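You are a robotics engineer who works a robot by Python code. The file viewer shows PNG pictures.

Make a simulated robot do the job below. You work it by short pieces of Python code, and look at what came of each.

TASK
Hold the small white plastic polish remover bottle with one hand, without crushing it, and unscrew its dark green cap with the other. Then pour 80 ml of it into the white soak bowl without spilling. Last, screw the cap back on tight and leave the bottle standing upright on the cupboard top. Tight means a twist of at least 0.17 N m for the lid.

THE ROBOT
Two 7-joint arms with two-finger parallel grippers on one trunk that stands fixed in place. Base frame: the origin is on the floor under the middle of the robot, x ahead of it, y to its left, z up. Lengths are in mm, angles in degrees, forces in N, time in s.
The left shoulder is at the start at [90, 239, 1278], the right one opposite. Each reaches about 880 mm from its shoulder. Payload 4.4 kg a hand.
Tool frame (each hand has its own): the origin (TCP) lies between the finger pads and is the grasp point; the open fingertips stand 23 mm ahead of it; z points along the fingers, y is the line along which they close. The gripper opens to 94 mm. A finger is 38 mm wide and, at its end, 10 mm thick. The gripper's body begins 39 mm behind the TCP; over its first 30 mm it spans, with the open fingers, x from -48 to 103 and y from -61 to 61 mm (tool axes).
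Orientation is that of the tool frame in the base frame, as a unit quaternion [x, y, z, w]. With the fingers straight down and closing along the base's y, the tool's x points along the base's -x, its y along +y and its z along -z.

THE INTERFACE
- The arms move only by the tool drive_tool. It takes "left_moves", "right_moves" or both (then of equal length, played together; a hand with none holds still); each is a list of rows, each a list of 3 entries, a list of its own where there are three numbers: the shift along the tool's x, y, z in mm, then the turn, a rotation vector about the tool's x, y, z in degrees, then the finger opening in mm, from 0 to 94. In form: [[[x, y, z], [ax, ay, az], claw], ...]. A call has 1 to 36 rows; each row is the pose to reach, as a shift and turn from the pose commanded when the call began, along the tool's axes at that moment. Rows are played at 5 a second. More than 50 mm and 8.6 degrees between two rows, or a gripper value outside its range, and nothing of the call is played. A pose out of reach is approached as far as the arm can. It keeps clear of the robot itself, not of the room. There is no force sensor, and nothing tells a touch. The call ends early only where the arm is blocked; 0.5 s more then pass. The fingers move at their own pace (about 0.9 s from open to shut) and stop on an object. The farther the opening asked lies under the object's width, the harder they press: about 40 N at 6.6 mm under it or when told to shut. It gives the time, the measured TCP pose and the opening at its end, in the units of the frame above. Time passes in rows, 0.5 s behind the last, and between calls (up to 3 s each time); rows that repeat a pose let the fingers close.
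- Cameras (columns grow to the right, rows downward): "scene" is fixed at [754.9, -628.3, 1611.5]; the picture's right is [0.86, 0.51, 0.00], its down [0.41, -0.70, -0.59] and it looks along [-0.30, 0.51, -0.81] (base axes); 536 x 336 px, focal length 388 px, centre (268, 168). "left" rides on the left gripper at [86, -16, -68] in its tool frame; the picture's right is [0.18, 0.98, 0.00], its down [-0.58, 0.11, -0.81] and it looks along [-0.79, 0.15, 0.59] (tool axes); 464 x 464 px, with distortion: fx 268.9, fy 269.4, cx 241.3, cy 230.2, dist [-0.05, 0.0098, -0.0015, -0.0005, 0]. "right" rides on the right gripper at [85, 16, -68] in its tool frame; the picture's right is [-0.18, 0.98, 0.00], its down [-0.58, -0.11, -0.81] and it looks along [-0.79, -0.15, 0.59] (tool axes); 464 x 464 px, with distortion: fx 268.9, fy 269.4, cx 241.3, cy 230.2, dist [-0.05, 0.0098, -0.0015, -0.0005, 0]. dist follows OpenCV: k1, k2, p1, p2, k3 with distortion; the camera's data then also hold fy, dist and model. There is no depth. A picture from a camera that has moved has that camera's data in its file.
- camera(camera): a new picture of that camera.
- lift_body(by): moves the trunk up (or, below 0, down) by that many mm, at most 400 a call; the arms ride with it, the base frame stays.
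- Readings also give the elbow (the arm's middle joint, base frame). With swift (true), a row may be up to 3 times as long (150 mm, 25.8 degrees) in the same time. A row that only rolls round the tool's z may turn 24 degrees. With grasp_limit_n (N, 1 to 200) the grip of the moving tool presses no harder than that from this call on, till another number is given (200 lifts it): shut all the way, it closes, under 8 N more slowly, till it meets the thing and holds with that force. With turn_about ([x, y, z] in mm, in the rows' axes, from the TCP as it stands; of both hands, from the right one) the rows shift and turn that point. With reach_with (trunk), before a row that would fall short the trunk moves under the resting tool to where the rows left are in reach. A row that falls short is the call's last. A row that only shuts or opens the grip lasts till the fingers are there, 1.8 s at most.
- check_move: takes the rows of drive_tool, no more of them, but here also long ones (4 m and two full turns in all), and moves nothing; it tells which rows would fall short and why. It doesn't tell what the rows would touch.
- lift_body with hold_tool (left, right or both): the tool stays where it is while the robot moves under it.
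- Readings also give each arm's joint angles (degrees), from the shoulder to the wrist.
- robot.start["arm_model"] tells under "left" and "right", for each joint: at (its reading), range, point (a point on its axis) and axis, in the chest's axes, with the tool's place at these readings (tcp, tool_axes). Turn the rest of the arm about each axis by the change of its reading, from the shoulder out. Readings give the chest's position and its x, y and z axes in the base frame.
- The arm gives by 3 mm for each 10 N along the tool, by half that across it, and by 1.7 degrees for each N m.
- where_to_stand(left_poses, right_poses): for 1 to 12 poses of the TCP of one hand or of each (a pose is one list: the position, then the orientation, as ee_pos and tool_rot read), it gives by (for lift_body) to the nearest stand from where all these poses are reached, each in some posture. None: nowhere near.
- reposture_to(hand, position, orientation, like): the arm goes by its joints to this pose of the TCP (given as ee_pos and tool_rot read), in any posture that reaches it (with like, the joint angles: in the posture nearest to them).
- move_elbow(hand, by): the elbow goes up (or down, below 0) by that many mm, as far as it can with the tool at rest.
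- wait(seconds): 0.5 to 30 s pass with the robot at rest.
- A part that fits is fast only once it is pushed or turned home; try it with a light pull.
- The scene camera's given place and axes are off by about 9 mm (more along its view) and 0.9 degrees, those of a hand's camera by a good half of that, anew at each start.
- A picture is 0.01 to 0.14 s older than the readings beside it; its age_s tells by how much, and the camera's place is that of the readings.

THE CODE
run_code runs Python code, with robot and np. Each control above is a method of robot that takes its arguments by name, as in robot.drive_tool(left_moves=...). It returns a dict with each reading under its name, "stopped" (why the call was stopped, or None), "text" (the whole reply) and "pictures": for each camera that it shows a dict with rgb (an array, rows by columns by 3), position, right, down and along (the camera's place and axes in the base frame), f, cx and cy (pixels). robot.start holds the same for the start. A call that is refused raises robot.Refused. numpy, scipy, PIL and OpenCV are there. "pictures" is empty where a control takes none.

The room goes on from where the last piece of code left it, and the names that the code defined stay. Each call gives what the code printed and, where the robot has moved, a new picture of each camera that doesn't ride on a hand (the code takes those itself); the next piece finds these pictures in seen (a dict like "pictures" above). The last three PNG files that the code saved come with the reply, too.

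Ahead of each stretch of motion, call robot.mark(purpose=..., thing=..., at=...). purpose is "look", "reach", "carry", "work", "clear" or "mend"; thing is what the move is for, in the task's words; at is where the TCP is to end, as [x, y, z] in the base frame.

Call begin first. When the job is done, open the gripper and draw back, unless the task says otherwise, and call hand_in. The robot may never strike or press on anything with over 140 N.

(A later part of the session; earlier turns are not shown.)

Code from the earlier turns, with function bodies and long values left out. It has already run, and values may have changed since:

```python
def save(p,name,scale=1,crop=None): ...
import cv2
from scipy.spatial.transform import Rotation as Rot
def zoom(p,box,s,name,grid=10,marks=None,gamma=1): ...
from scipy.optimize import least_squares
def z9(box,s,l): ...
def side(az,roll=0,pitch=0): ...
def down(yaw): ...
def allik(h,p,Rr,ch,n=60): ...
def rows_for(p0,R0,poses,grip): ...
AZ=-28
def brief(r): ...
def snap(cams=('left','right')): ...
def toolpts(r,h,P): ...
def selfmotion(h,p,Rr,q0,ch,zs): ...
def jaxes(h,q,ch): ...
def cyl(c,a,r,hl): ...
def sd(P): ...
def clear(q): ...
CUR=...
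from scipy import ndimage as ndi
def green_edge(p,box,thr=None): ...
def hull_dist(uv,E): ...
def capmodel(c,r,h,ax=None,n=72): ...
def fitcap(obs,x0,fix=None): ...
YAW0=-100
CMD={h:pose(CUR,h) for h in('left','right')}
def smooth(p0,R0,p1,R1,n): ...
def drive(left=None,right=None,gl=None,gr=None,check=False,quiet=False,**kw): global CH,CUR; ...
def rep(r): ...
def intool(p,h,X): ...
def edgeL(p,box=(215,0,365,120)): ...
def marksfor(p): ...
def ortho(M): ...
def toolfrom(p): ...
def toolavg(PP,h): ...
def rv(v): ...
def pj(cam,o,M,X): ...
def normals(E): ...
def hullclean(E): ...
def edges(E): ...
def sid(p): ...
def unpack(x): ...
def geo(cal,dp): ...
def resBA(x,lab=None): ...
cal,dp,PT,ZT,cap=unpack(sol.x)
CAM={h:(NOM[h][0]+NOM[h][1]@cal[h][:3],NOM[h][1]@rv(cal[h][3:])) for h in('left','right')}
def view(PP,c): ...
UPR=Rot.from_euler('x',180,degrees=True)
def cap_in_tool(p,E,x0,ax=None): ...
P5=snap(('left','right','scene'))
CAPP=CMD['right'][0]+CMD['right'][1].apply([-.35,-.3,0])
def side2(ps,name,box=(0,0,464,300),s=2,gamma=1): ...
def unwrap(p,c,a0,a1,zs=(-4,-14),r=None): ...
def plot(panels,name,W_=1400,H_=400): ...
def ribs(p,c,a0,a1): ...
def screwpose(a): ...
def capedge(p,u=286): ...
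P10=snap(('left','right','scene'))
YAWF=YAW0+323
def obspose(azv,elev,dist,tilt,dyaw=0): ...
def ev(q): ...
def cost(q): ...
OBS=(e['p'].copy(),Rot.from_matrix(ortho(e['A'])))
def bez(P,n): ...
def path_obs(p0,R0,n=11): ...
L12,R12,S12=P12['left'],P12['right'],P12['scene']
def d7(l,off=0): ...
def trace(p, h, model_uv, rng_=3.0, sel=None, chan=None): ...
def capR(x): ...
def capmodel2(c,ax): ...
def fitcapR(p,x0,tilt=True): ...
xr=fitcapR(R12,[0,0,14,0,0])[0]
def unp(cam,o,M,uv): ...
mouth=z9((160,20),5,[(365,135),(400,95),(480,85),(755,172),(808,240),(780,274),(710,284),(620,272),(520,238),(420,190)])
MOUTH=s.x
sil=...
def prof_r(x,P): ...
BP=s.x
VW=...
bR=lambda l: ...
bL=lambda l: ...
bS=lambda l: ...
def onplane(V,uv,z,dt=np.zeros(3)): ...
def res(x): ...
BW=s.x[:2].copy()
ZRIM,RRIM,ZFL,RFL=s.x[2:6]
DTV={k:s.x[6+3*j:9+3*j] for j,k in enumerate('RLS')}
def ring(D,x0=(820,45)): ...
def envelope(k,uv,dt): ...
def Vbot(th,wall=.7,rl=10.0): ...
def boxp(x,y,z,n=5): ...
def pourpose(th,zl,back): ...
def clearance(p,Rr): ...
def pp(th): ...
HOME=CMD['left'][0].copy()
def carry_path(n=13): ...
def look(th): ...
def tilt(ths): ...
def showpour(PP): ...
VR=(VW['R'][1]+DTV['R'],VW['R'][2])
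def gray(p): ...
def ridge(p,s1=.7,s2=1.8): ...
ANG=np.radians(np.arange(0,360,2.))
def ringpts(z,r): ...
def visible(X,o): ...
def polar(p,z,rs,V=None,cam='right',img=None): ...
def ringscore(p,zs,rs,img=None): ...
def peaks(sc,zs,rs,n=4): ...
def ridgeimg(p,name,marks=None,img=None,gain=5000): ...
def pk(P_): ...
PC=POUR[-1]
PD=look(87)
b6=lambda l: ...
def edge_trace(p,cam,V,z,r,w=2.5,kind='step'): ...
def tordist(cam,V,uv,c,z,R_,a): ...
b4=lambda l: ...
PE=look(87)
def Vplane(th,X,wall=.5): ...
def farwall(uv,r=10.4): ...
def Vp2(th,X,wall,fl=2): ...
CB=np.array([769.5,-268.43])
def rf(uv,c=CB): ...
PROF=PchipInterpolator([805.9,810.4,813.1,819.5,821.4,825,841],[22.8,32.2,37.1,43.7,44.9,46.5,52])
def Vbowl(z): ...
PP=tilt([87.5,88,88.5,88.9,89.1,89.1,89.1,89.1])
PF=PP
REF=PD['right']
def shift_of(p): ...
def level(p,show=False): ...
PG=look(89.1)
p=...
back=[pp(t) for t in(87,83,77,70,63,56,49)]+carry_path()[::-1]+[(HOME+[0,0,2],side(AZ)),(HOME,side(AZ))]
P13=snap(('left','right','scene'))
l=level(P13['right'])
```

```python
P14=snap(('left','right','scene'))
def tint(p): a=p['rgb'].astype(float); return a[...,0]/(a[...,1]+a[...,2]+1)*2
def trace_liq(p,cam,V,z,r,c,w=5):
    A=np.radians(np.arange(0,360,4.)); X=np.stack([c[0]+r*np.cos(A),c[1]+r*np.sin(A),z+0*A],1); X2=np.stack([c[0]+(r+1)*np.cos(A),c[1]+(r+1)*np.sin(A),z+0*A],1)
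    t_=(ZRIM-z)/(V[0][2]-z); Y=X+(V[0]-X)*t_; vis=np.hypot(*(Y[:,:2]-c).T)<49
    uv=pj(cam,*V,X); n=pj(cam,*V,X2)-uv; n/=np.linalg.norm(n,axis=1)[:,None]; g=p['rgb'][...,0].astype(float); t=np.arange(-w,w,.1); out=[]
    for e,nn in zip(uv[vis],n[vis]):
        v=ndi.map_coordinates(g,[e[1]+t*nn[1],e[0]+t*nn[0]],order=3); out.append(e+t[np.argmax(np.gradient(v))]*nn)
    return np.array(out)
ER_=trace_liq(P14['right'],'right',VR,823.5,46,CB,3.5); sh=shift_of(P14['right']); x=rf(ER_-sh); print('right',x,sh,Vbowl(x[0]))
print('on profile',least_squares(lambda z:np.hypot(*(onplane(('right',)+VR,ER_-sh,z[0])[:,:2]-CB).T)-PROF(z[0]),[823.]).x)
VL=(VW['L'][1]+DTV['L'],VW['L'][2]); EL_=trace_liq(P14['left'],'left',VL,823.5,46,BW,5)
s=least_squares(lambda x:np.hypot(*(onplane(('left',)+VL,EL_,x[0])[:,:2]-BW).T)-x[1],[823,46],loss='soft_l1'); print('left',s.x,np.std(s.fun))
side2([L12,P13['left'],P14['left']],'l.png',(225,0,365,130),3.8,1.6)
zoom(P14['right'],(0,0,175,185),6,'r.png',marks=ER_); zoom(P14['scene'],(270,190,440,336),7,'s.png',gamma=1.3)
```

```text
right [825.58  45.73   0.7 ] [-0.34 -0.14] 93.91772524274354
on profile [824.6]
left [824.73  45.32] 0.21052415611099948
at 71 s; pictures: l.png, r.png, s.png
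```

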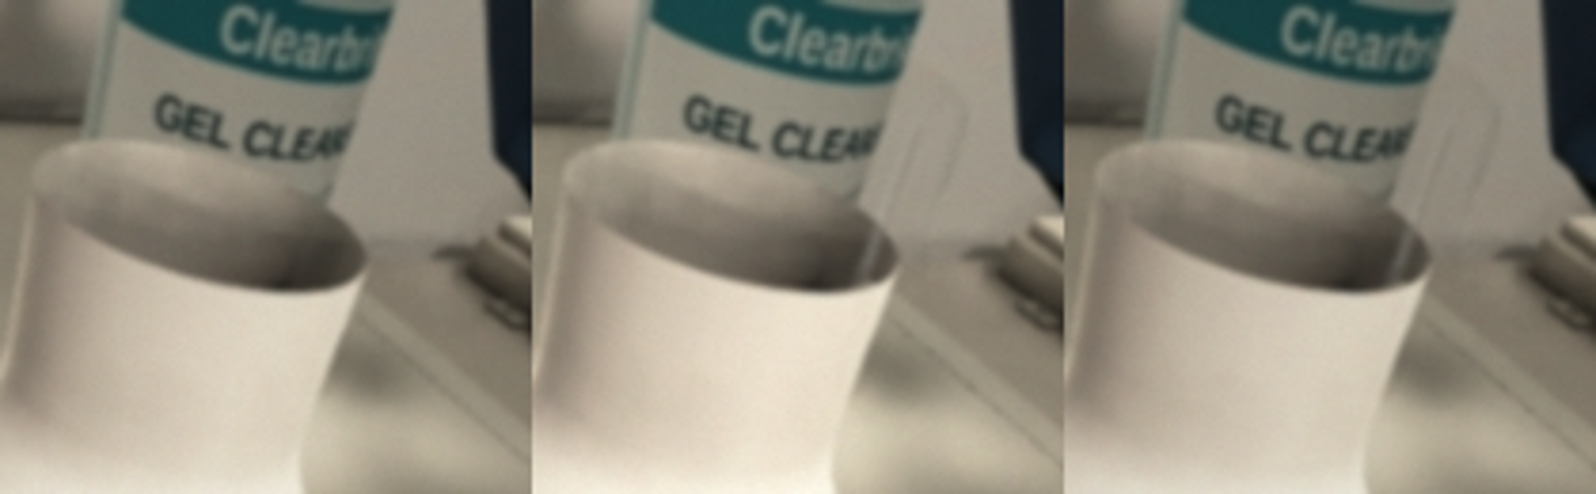

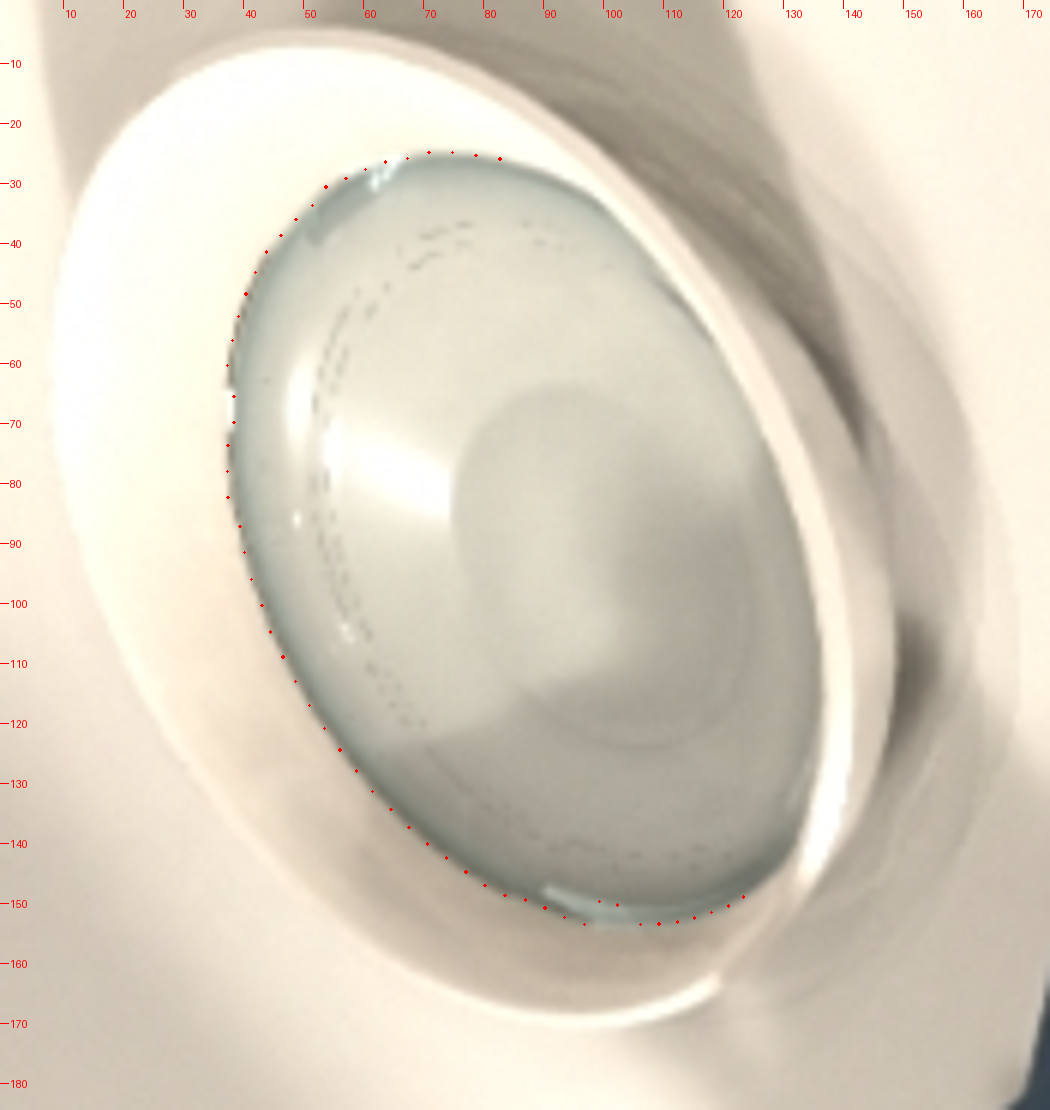

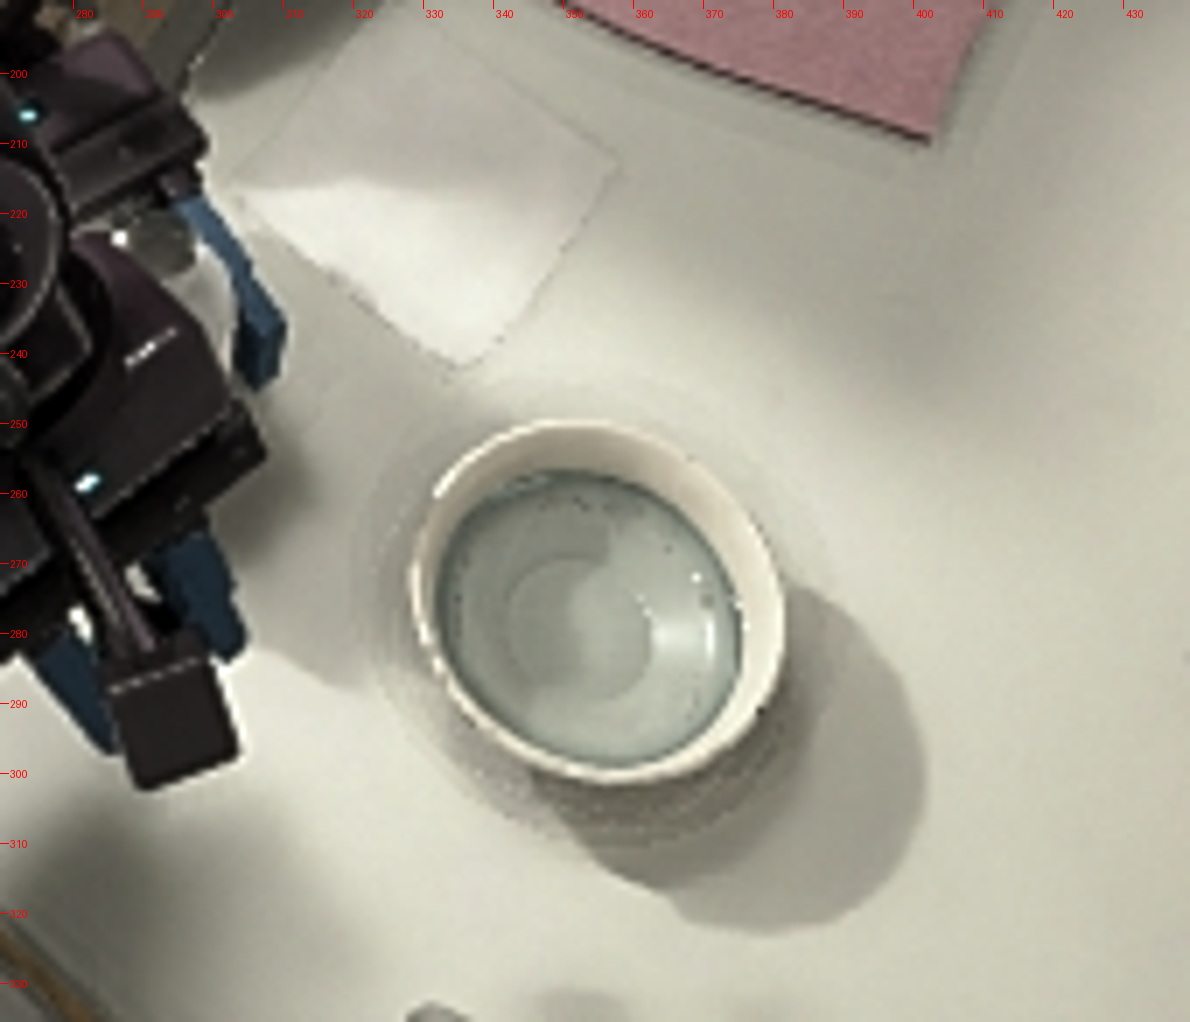

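```python
HOV=np.r_[CAPP[:2],980.]; R0=CMD['right'][1]; R1=down(YAWF); n=11
s,P=bez([OBS[0],np.r_[OBS[0][:2],988],np.r_[HOV[:2],1003],HOV],n); rvv=(R0.inv()*R1).as_rotvec()
ps=[(P[i],R0*Rot.from_rotvec(rvv*min(1,(i+1)/(n-1.5)))) for i in range(n)]
print(np.round([p+Rr.apply([0,0,32]) for p,Rr in ps])); c=drive(right=ps,check=True); print(c)
if c.startswith('every'):
    robot.mark(purpose='carry',thing='dark green cap',at=[float(v) for v in HOV])
    r=drive(right=ps)
    P15=snap(('left','right','scene')); print('cap',fitcapR(P15['right'],xr)[0])
    zoom(P15['left'],(130,0,464,200),4,'l.png'); zoom(P15['right'],(130,0,330,220),6,'r.png',gamma=.9)
```

```text
[[ 673. -380.  916.]
 [ 670. -375.  925.]
 [ 666. -366.  936.]
 [ 659. -353.  945.]
 [ 651. -335.  952.]
 [ 642. -317.  957.]
 [ 634. -300.  959.]
 [ 627. -287.  958.]
 [ 622. -279.  955.]
 [ 620. -276.  951.]
 [ 620. -275.  948.]]
every row is in reach
t 73.5 stopped None []
  left [ 622.3 -272.9  858.4] err [ 0.25 -0.99 -0.6 ] rot err(base) [ 0.1  -0.27  0.03] gap 45.4 q [111.3, 9.9, -95.3, 92.0, -19.3, -83.1, -73.4] elbow [565.3, 122.5, 966.5]
  right [ 621.1 -271.1  979. ] err [ 1.09  3.73 -1.  ] rot err(base) [-0.28 -0.23  0.33] gap 26.5 q [105.4, 89.6, -60.2, 122.7, 99.4, -91.3, -163.5] elbow [418.9, -557.5, 1127.2]
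cap [ 1.63  0.18 12.15  0.33  1.23]
at 73 s; pictures: scene, l.png, r.png
```

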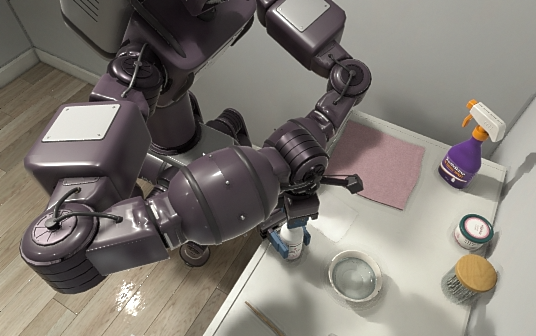

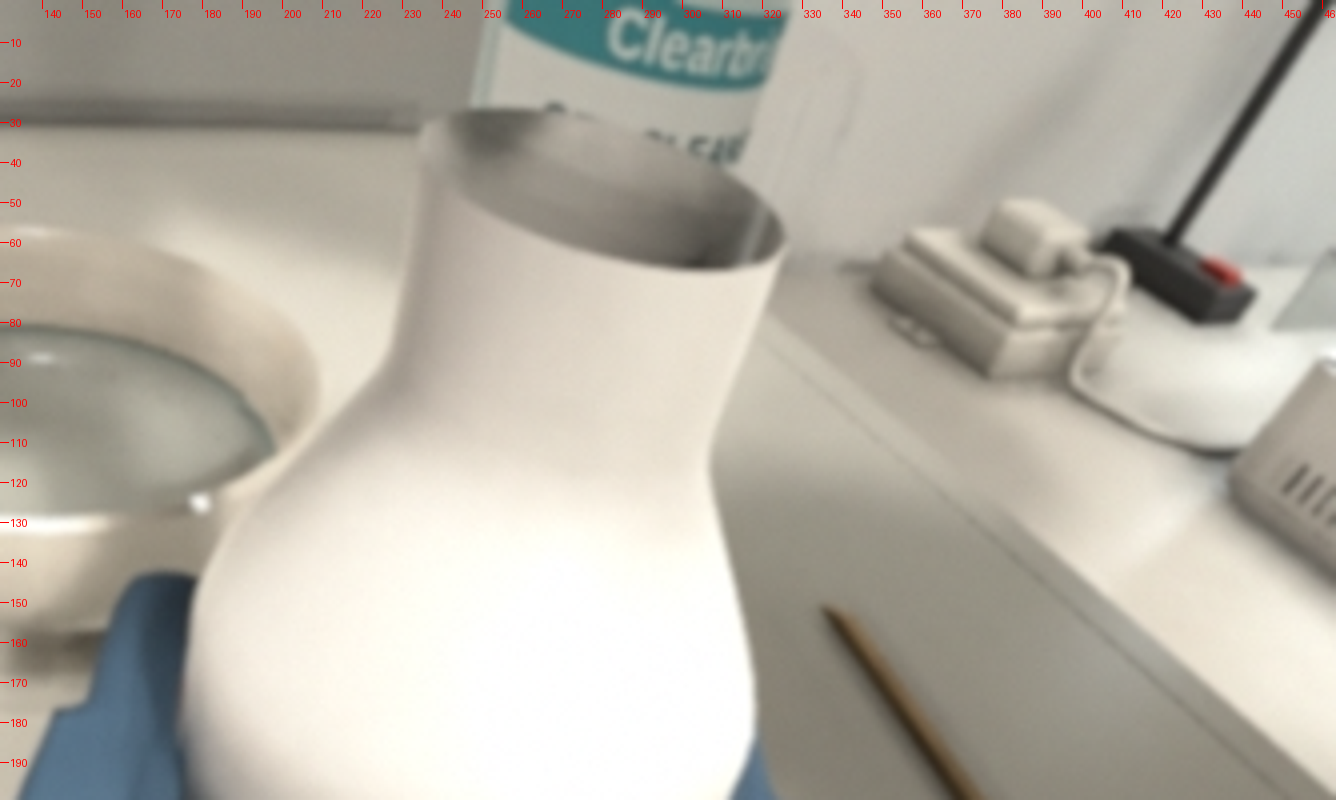

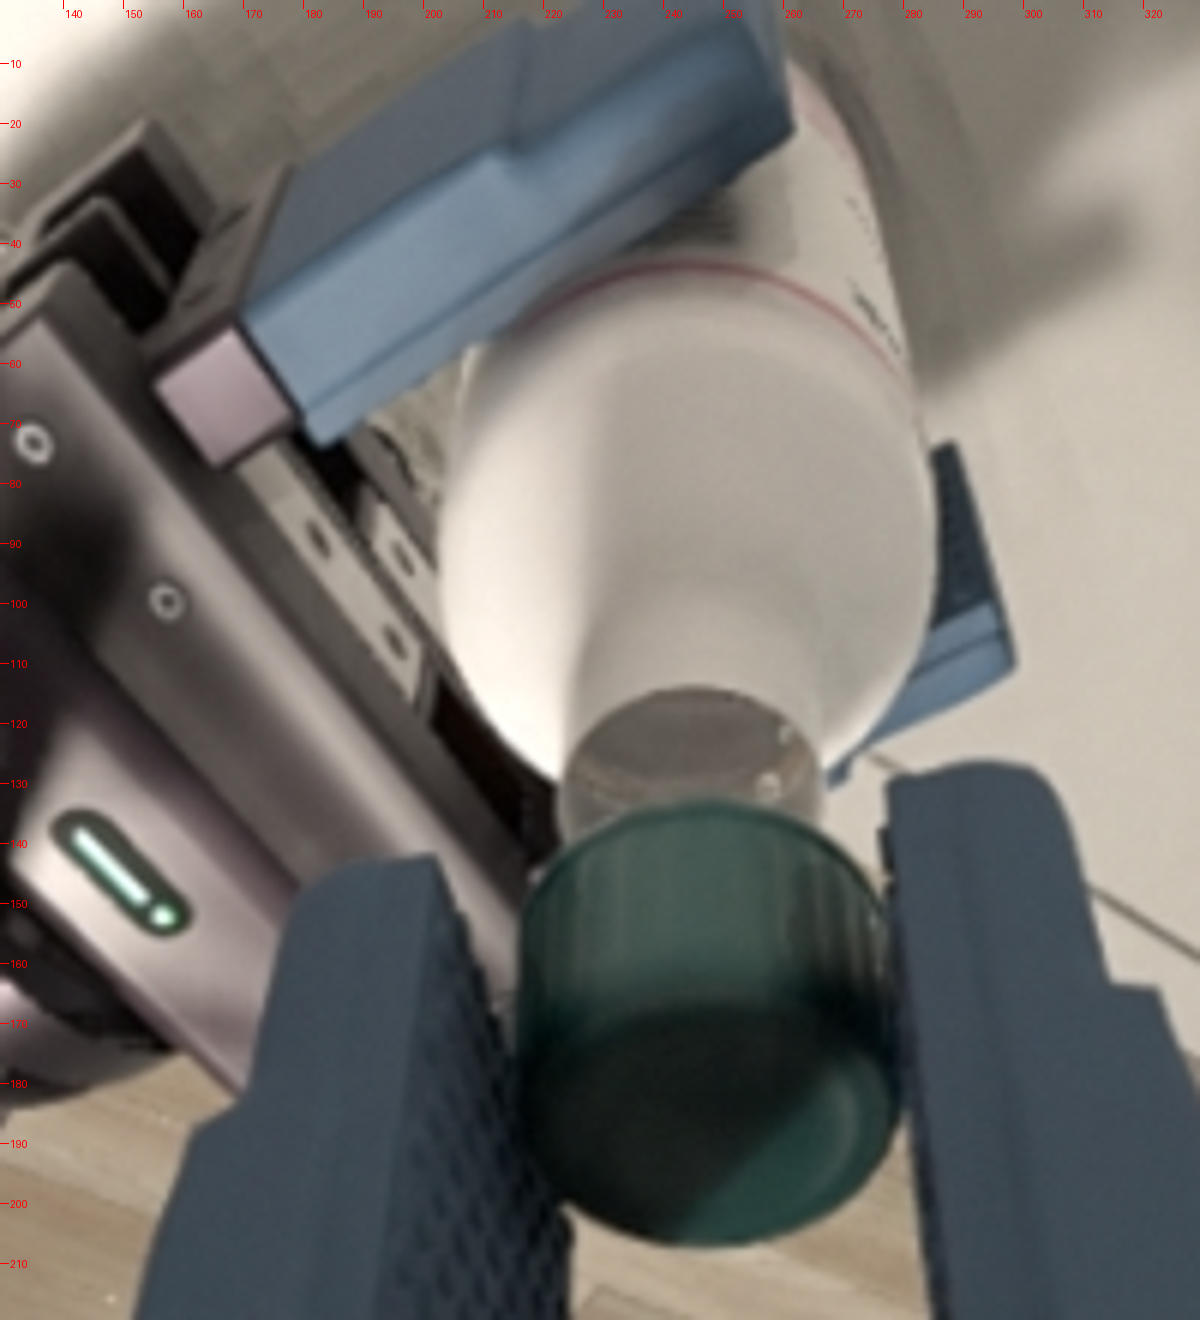

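```python
L15,R15=P15['left'],P15['right']; print(CUR['chest position'],P13['left']['r']['chest position'])
xs_=np.arange(-20,MOUTH[0]+.01,.5); xs_=xs_+(MOUTH[0]-xs_[-1]); rr_=ndi.gaussian_filter1d(prof_r(xs_,BP),1.5,mode='nearest')
def botpts(n=90): return np.array([[[x,r*np.cos(a),r*np.sin(a)] for a in np.linspace(0,2*np.pi,n,endpoint=False)] for x,r in zip(xs_,rr_)])
def bot_res(cam,o,M,sil,mouth):
    # camera (o,M) given in the bottle's frame (x along its axis)
    w=unp(cam,o,M,sil); t=np.linspace(45,230,900); X=o+w[:,None,:]*t[None,:,None]
    dd=np.hypot(X[...,1],X[...,2])-np.interp(X[...,0],xs_,rr_); dd[X[...,0]>MOUTH[0]]=9
    w=unp(cam,o,M,mouth); X=o+w*((MOUTH[0]-o[0])/w[:,0])[:,None]
    return np.r_[dd.min(1),np.hypot(X[:,1],X[:,2])-10.6]
def fitbotL(sil,mouth):
    def res(x):
        Rb=rv([0,x[3],x[4]]); return np.r_[bot_res('left',Rb.T@(CAM['left'][0]-x[:3]),Rb.T@CAM['left'][1],sil,mouth),x[3:]*.1,x[1]*1]
    s=least_squares(res,[1.,.1,.1,.1,.1],diff_step=None,jac=lambda x:np.stack([(res(x+.05*e)-res(x-.05*e))/.1 for e in np.eye(5)],1)); x=s.x
    return x,x[:3]+rv([0,x[3],x[4]])@[MOUTH[0],0,0],np.std(s.fun).round(2)
print('12',fitbotL(sil,mouth))
bl=lambda l:z9((130,0),4,l)
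sil15=bl([(412,200),(402,280),(388,350),(372,385),(320,430),(260,495),(215,560),(193,605),(184,680),(765,295),(740,355),(718,420),(711,470),(720,530),(738,615),(753,700)])
mouth15=bl([(420,135),(450,114),(520,108),(600,119),(680,150),(750,195),(787,238),(765,262),(700,270),(620,262),(530,235),(470,200)])
xb,mL,e=fitbotL(sil15,mouth15); print('15',xb,mL,e)
zoom(L15,(150,0,350,290),5,'l.png',marks=pj('left',*CAM['left'],xb[:3]+botpts(30)[::-12].reshape(-1,3)@rv([0,xb[3],xb[4]]).T))
# left hand's pose in the right hand's frame
br=lambda l:z9((130,0),6,l)
g=CUR['left_finger_gap']/2
known=[(PT['scr_o'],(33,443)),(PT['scr_i'],(167,602)),(PT['base+']+[0,g,0],(322,449)),(PT['tipx+']+[0,g,0],(795,132)),((PT['tipx+']+[0,g,0])*[1,-1,1],(995,601)),((PT['tipx-']+[0,g,0])*[1,-1,1],(957,442))]
KP=np.array([k[0] for k in known]); KU=np.array(br([k[1] for k in known]))
oL,ML=toolavg(P15,'left'); oR,MR=toolavg(P15,'right'); t0=MR.T@(oL-oR); M0=MR.T@ML
silR=br([(462,380),(445,490),(440,570),(450,640),(490,715),(545,775),(905,365),(928,460),(938,540),(928,625),(890,700),(840,755)])
mouthR=br([(560,790),(580,738),(630,698),(690,685),(755,699),(805,742),(823,800)])
def res(x):
    t=t0+x[:3]; Mx=rv(x[3:])@M0; Rb=Mx@rv([0,xb[3],xb[4]]); ob=t+Mx@xb[:3]
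    return np.r_[((pj('right',*CAM['right'],t+KP@Mx.T)-KU)/.6).ravel(),bot_res('right',Rb.T@(CAM['right'][0]-ob),Rb.T@CAM['right'][1],silR,mouthR)/.3,x[:3]/1.0,x[3:]/.2]
s=least_squares(res,np.zeros(6),jac=lambda x:np.stack([(res(x+.03*e)-res(x-.03*e))/.06 for e in np.eye(6)],1)); x=s.x; print(x,np.round(s.fun,1),np.sqrt(np.diag(np.linalg.inv(s.jac.T@s.jac))))
t=t0+x[:3]; Mx=rv(x[3:])@M0; mR=t+Mx@mL; print('mouth in right tool',mR,'axis',Mx@rv([0,xb[3],xb[4]])@[1,0,0])
E,N=trace(R12,'right',pj('right',*CAM['right'],capmodel2(xr[:3],capR(xr))),2.5)
for sc in(1,1.015,1.03):
    def res2(y): return (E*N).sum(1)-(N@pj('right',*CAM['right'],y+sc*capmodel2([0,0,0],UPR)).T).max(1)
    print(sc,least_squares(res2,[0,0,14.]).x)
```

```text
[177.2, 0.5, 1076.8] [174.4, 1.6, 1080.1]
12 (array([-0.1 ,  0.11, -0.49, -0.48,  0.06]), array([66.09,  0.18,  0.06]), np.float64(0.18))
15 [ 2.21  0.06 -0.13  0.67 -0.08] [68.4  -0.03 -0.91] 0.28
[-5.07 -2.29 23.46 -1.14  5.65 26.34] [ 83.7 103.7  37.5  27.8  41.   61.1  22.6 145.1 -26.4 -99.7 -21.1 -99.4   5.    5.1   8.2  14.2  21.2   2.9   7.2  12.3  15.9  19.7  23.4  20.5   0.1  -6.
  -6.3  -2.2   4.1  10.9  17.8  -5.1  -2.3  23.5  -5.7  28.2 131.7] [0.22 0.11 0.35 0.12 0.14 0.15]
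mouth in right tool [-12.41  -5.53  76.04] axis [-0.09 -0.05 -0.99]
1 [ 2.2   0.18 11.92]
1.015 [ 1.08  0.   13.05]
1.03 [-0.05 -0.17 14.19]
at 73 s; pictures: l.png
```

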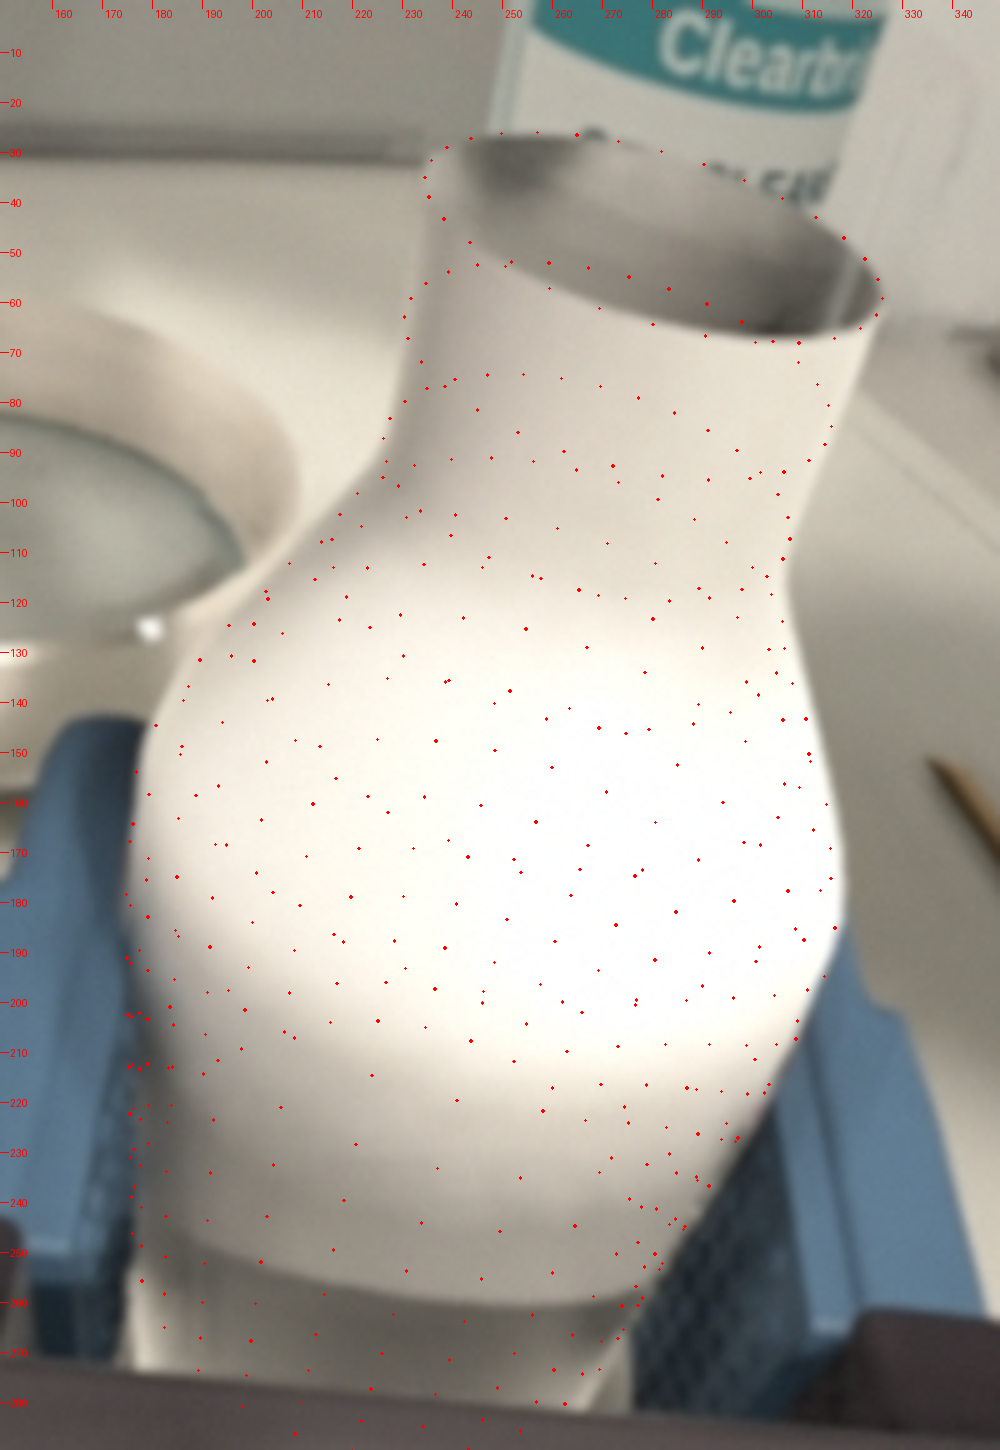

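```python
KP=KP*[1,-1,1]
s=least_squares(res,np.zeros(6),jac=lambda x:np.stack([(res(x+.03*e)-res(x-.03*e))/.06 for e in np.eye(6)],1),loss='soft_l1'); x=s.x; print(x,np.round(s.fun,1),np.sqrt(np.diag(np.linalg.inv(s.jac.T@s.jac))))
t=t0+x[:3]; Mx=rv(x[3:])@M0; mR=t+Mx@mL; print('mouth in right tool',mR,'axis',Mx@rv([0,xb[3],xb[4]])@[1,0,0])
print('by readings only',t0+M0@mL)
zoom(R15,(130,0,330,220),6,'r.png',marks=pj('right',*CAM['right'],np.vstack([t+KP@Mx.T,t+(xb[:3]+botpts(30)[::-20].reshape(-1,3)@rv([0,xb[3],xb[4]]).T)@Mx.T])))
```

```text
[ 0.75 -0.98 -0.62  0.06 -0.37 -0.01] [ 0.2  0.2 -0.   0.  -0.1 -1.2 -0.3  0.2 -0.9 -0.6 -1.4 -0.   0.3 -0.9 -0.2  0.9  1.2  3.5 -1.6 -0.4  0.2  0.  -0.7  0.1 -0.1  0.   0.2  0.3  0.6  0.8  1.1
  0.7 -1.  -0.6  0.3 -1.8 -0. ] [0.23 0.13 0.41 0.15 0.21 0.15]
mouth in right tool [-0.29 -1.14 51.56] axis [-0.   -0.01 -1.  ]
by readings only [-1.48 -0.23 52.19]
at 73 s; pictures: r.png
```

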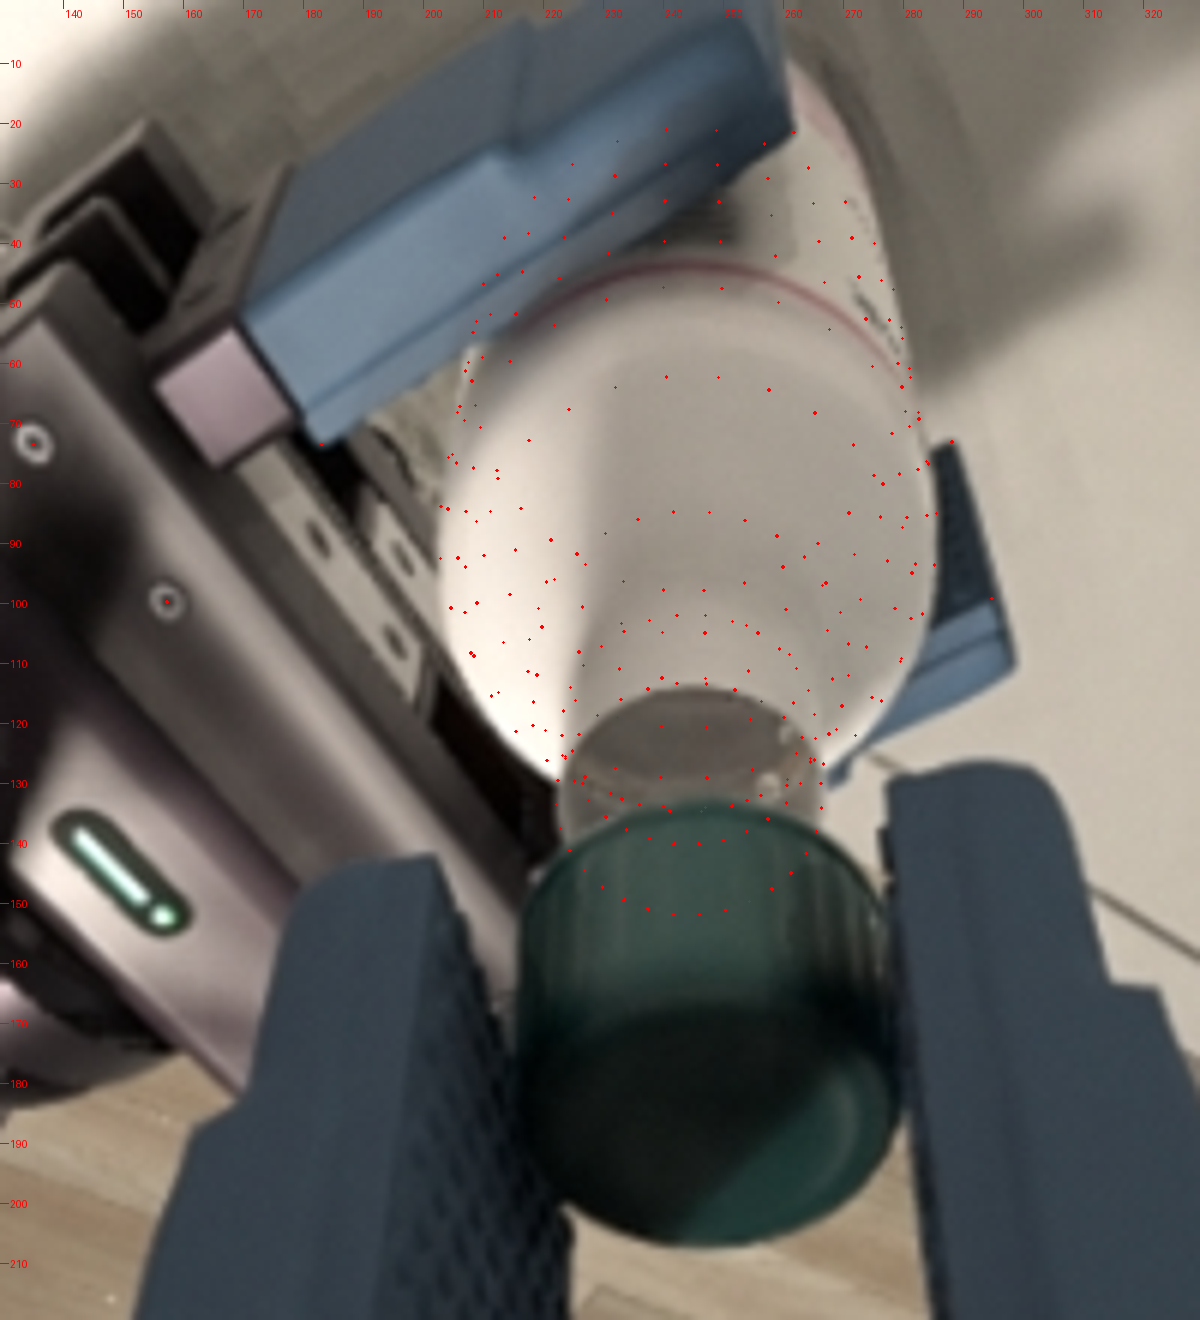

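```python
AX=(CMD['right'][0]+CMD['right'][1].apply([-.5,-1.0,0]))[:2]; ZCL=951.3
HOME2=HOME-[0,0,2.1]
zsq=[975,969,965,961,957.5,955,953.8]
robot.mark(purpose='carry',thing='dark green cap',at=[float(v) for v in np.r_[AX,zsq[-1]]])
r=drive([(HOME-[0,0,k],side(AZ)) for k in(1,2.1,2.1,2.1,2.1,2.1,2.1)],[(np.r_[AX,z],down(YAWF)) for z in zsq])
P16=snap(('left','right','scene')); print('cap',fitcapR(P16['right'],xr)[0],capedge(P16['left']))
side2([P5['left'],P16['left']],'l.png',(160,0,400,220),3.3); side2([P10['right'],P16['right']],'r.png',(140,0,360,280),3.5,.9)
```

```text
t 75.2 stopped None []
  left [ 622.2 -271.7  856.4] err [ 0.15  0.21 -0.5 ] rot err(base) [ 0.12 -0.2   0.01] gap 45.4 q [111.1, 9.8, -95.5, 91.8, -19.5, -83.0, -73.3] elbow [569.1, 124.6, 965.2]
  right [ 619.7 -271.8  952.6] err [ 0.74  2.64 -1.2 ] rot err(base) [-0.19 -0.45  0.28] gap 26.5 q [102.6, 89.3, -61.1, 123.6, 96.6, -88.5, -163.2] elbow [420.2, -555.9, 1120.4]
cap [ 2.16  0.17 11.97  0.13 -0.06] 108.02080344332855
at 75 s; pictures: scene, l.png, r.png
```

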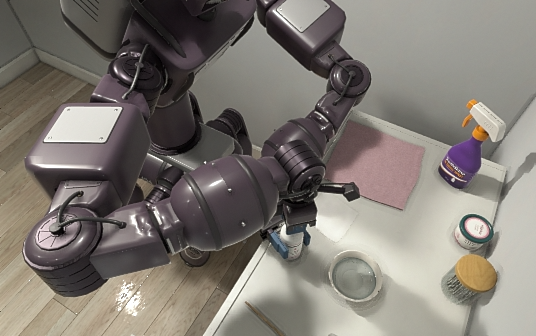

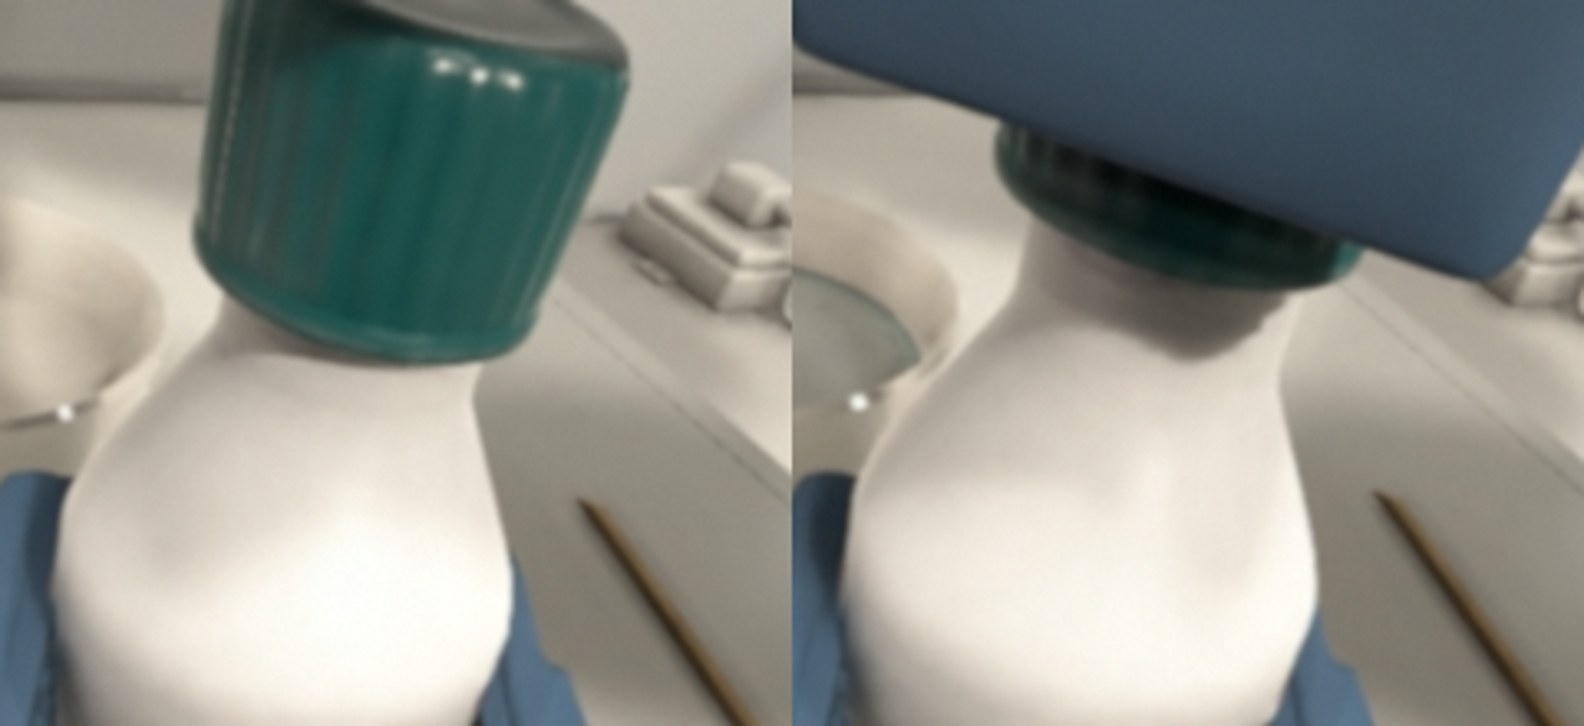

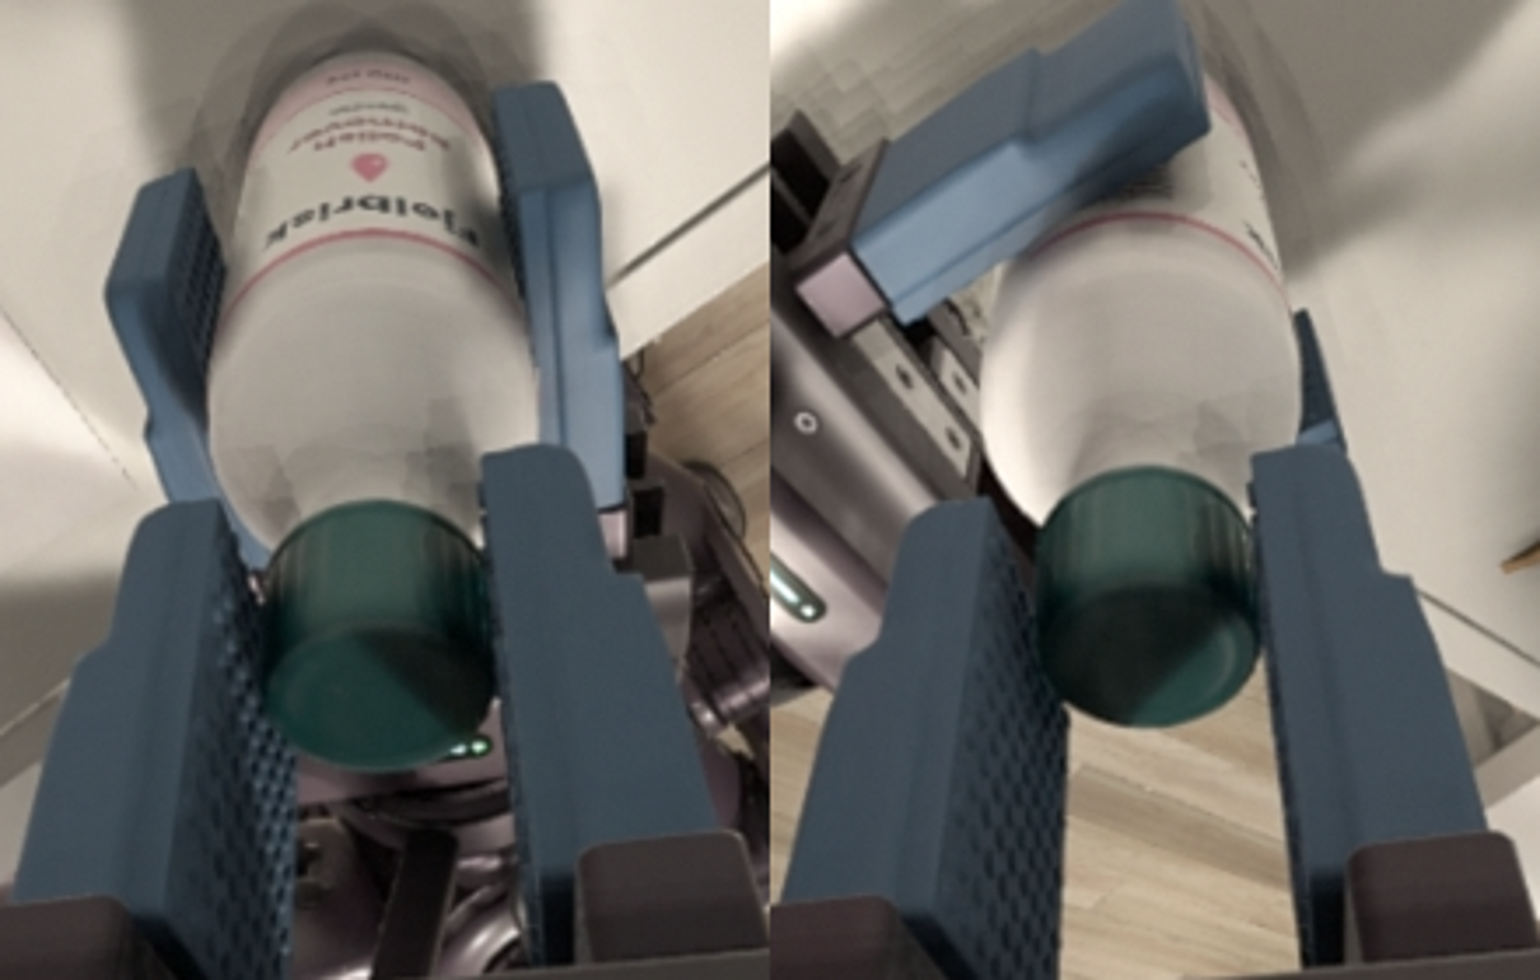

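```python
def capedge2(p,u=290):
    col=p['rgb'].astype(float)[70:120,u-3:u+4,0].mean(1); lo=col[:20].min(); i=np.argmax(col>lo+32); g=np.gradient(col); j=i-2+np.argmax(g[i-2:i+4]); w=g[j-1:j+2]; return round(70+j+(w*np.arange(-1,2)).sum()/w.sum(),2)
def closepose(a): return (np.r_[AX,max(952.6-4.0*(323-a)/360,950.0)],down(YAW0+a))
robot.mark(purpose='work',thing='dark green cap',at=[float(v) for v in closepose(200)[0]])
r=drive(right=[closepose(a) for a in(321,311,294,275,256,237,218,200)])
P17=snap(('left','right','scene')); print('cap',fitcapR(P17['right'],xr)[0],[capedge2(P['left']) for P in(P5,P16,P17)])
side2([P16['left'],P17['left']],'l.png',(160,0,400,260),3.3); side2([P16['right'],P17['right']],'r.png',(140,0,360,280),3.5,.9)
```

```text
t 77.3 stopped None []
  left [ 622.4 -271.9  856.4] err [ 0.35  0.01 -0.5 ] rot err(base) [ 0.37 -0.51 -0.17] gap 45.4 q [110.4, 9.5, -95.9, 91.0, -19.7, -82.5, -72.8] elbow [563.5, 121.7, 969.8]
  right [ 620.4 -272.2  951.5] err [1.44 2.24 0.27] rot err(base) [0.16 0.01 0.46] gap 26.5 q [103.0, 89.0, -63.3, 122.9, 96.7, -87.3, -40.8] elbow [418.6, -555.9, 1121.7]
Traceback (most recent call last):
  File "code70", line 7, in <module>
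    P17=snap(('left','right','scene')); print('cap',fitcapR(P17['right'],xr)[0],[capedge2(P['left']) for P in(P5,P16,P17)])
                                                                                 ~~~~~~~~^^^^^^^^^^^
  File "code70", line 3, in capedge2
    col=p['rgb'].astype(float)[70:120,u-3:u+4,0].mean(1); lo=col[:20].min(); i=np.argmax(col>lo+32); g=np.gradient(col); j=i-2+np.argmax(g[i-2:i+4]); w=g[j-1:j+2]; return round(70+j+(w*np.arange(-1,2)).sum()/w.sum(),2)
                                                                                                                               ~~~~~~~~~^^^^^^^^^^^^
ValueError: attempt to get argmax of an empty sequence
at 77 s; pictures: scene
```

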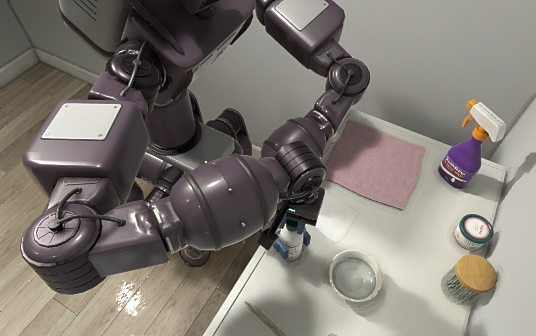

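```python
print('cap',fitcapR(P17['right'],xr)[0])
side2([P16['left'],P17['left']],'l.png',(160,0,400,260),3.3); side2([P16['right'],P17['right']],'r.png',(140,0,360,280),3.5,.9)
for P in(P5,P16,P17): print(np.round(P['left']['rgb'].astype(float)[78:116,287:294,0].mean(1)).astype(int))
```

```text
cap [ 2.17  0.34 12.05  0.97 -0.34]
[ 33  33  34  35  35  35  35  35  35  34  35  35  34  34  34  35  34  35  34  35  35  36  39  48  56  59  58  61  66  72  73  76 106 150 182 199 208 212]
[ 12  15  18  22  25  27  30  34  44  58  71  78  80  81  83  83  84  84  84  85  86  88  91  96 102 109 118 131 150 171 190 204 211 215 216 217 218 219]
[ 27  18  11   8   7   7   7  10  14  19  23  28  33  36  39  53  76  94 105 111 123 146 176 199 210 214 216 216 218 220 221 222 223 223 223 224 224 225]
at 77 s; pictures: l.png, r.png
```

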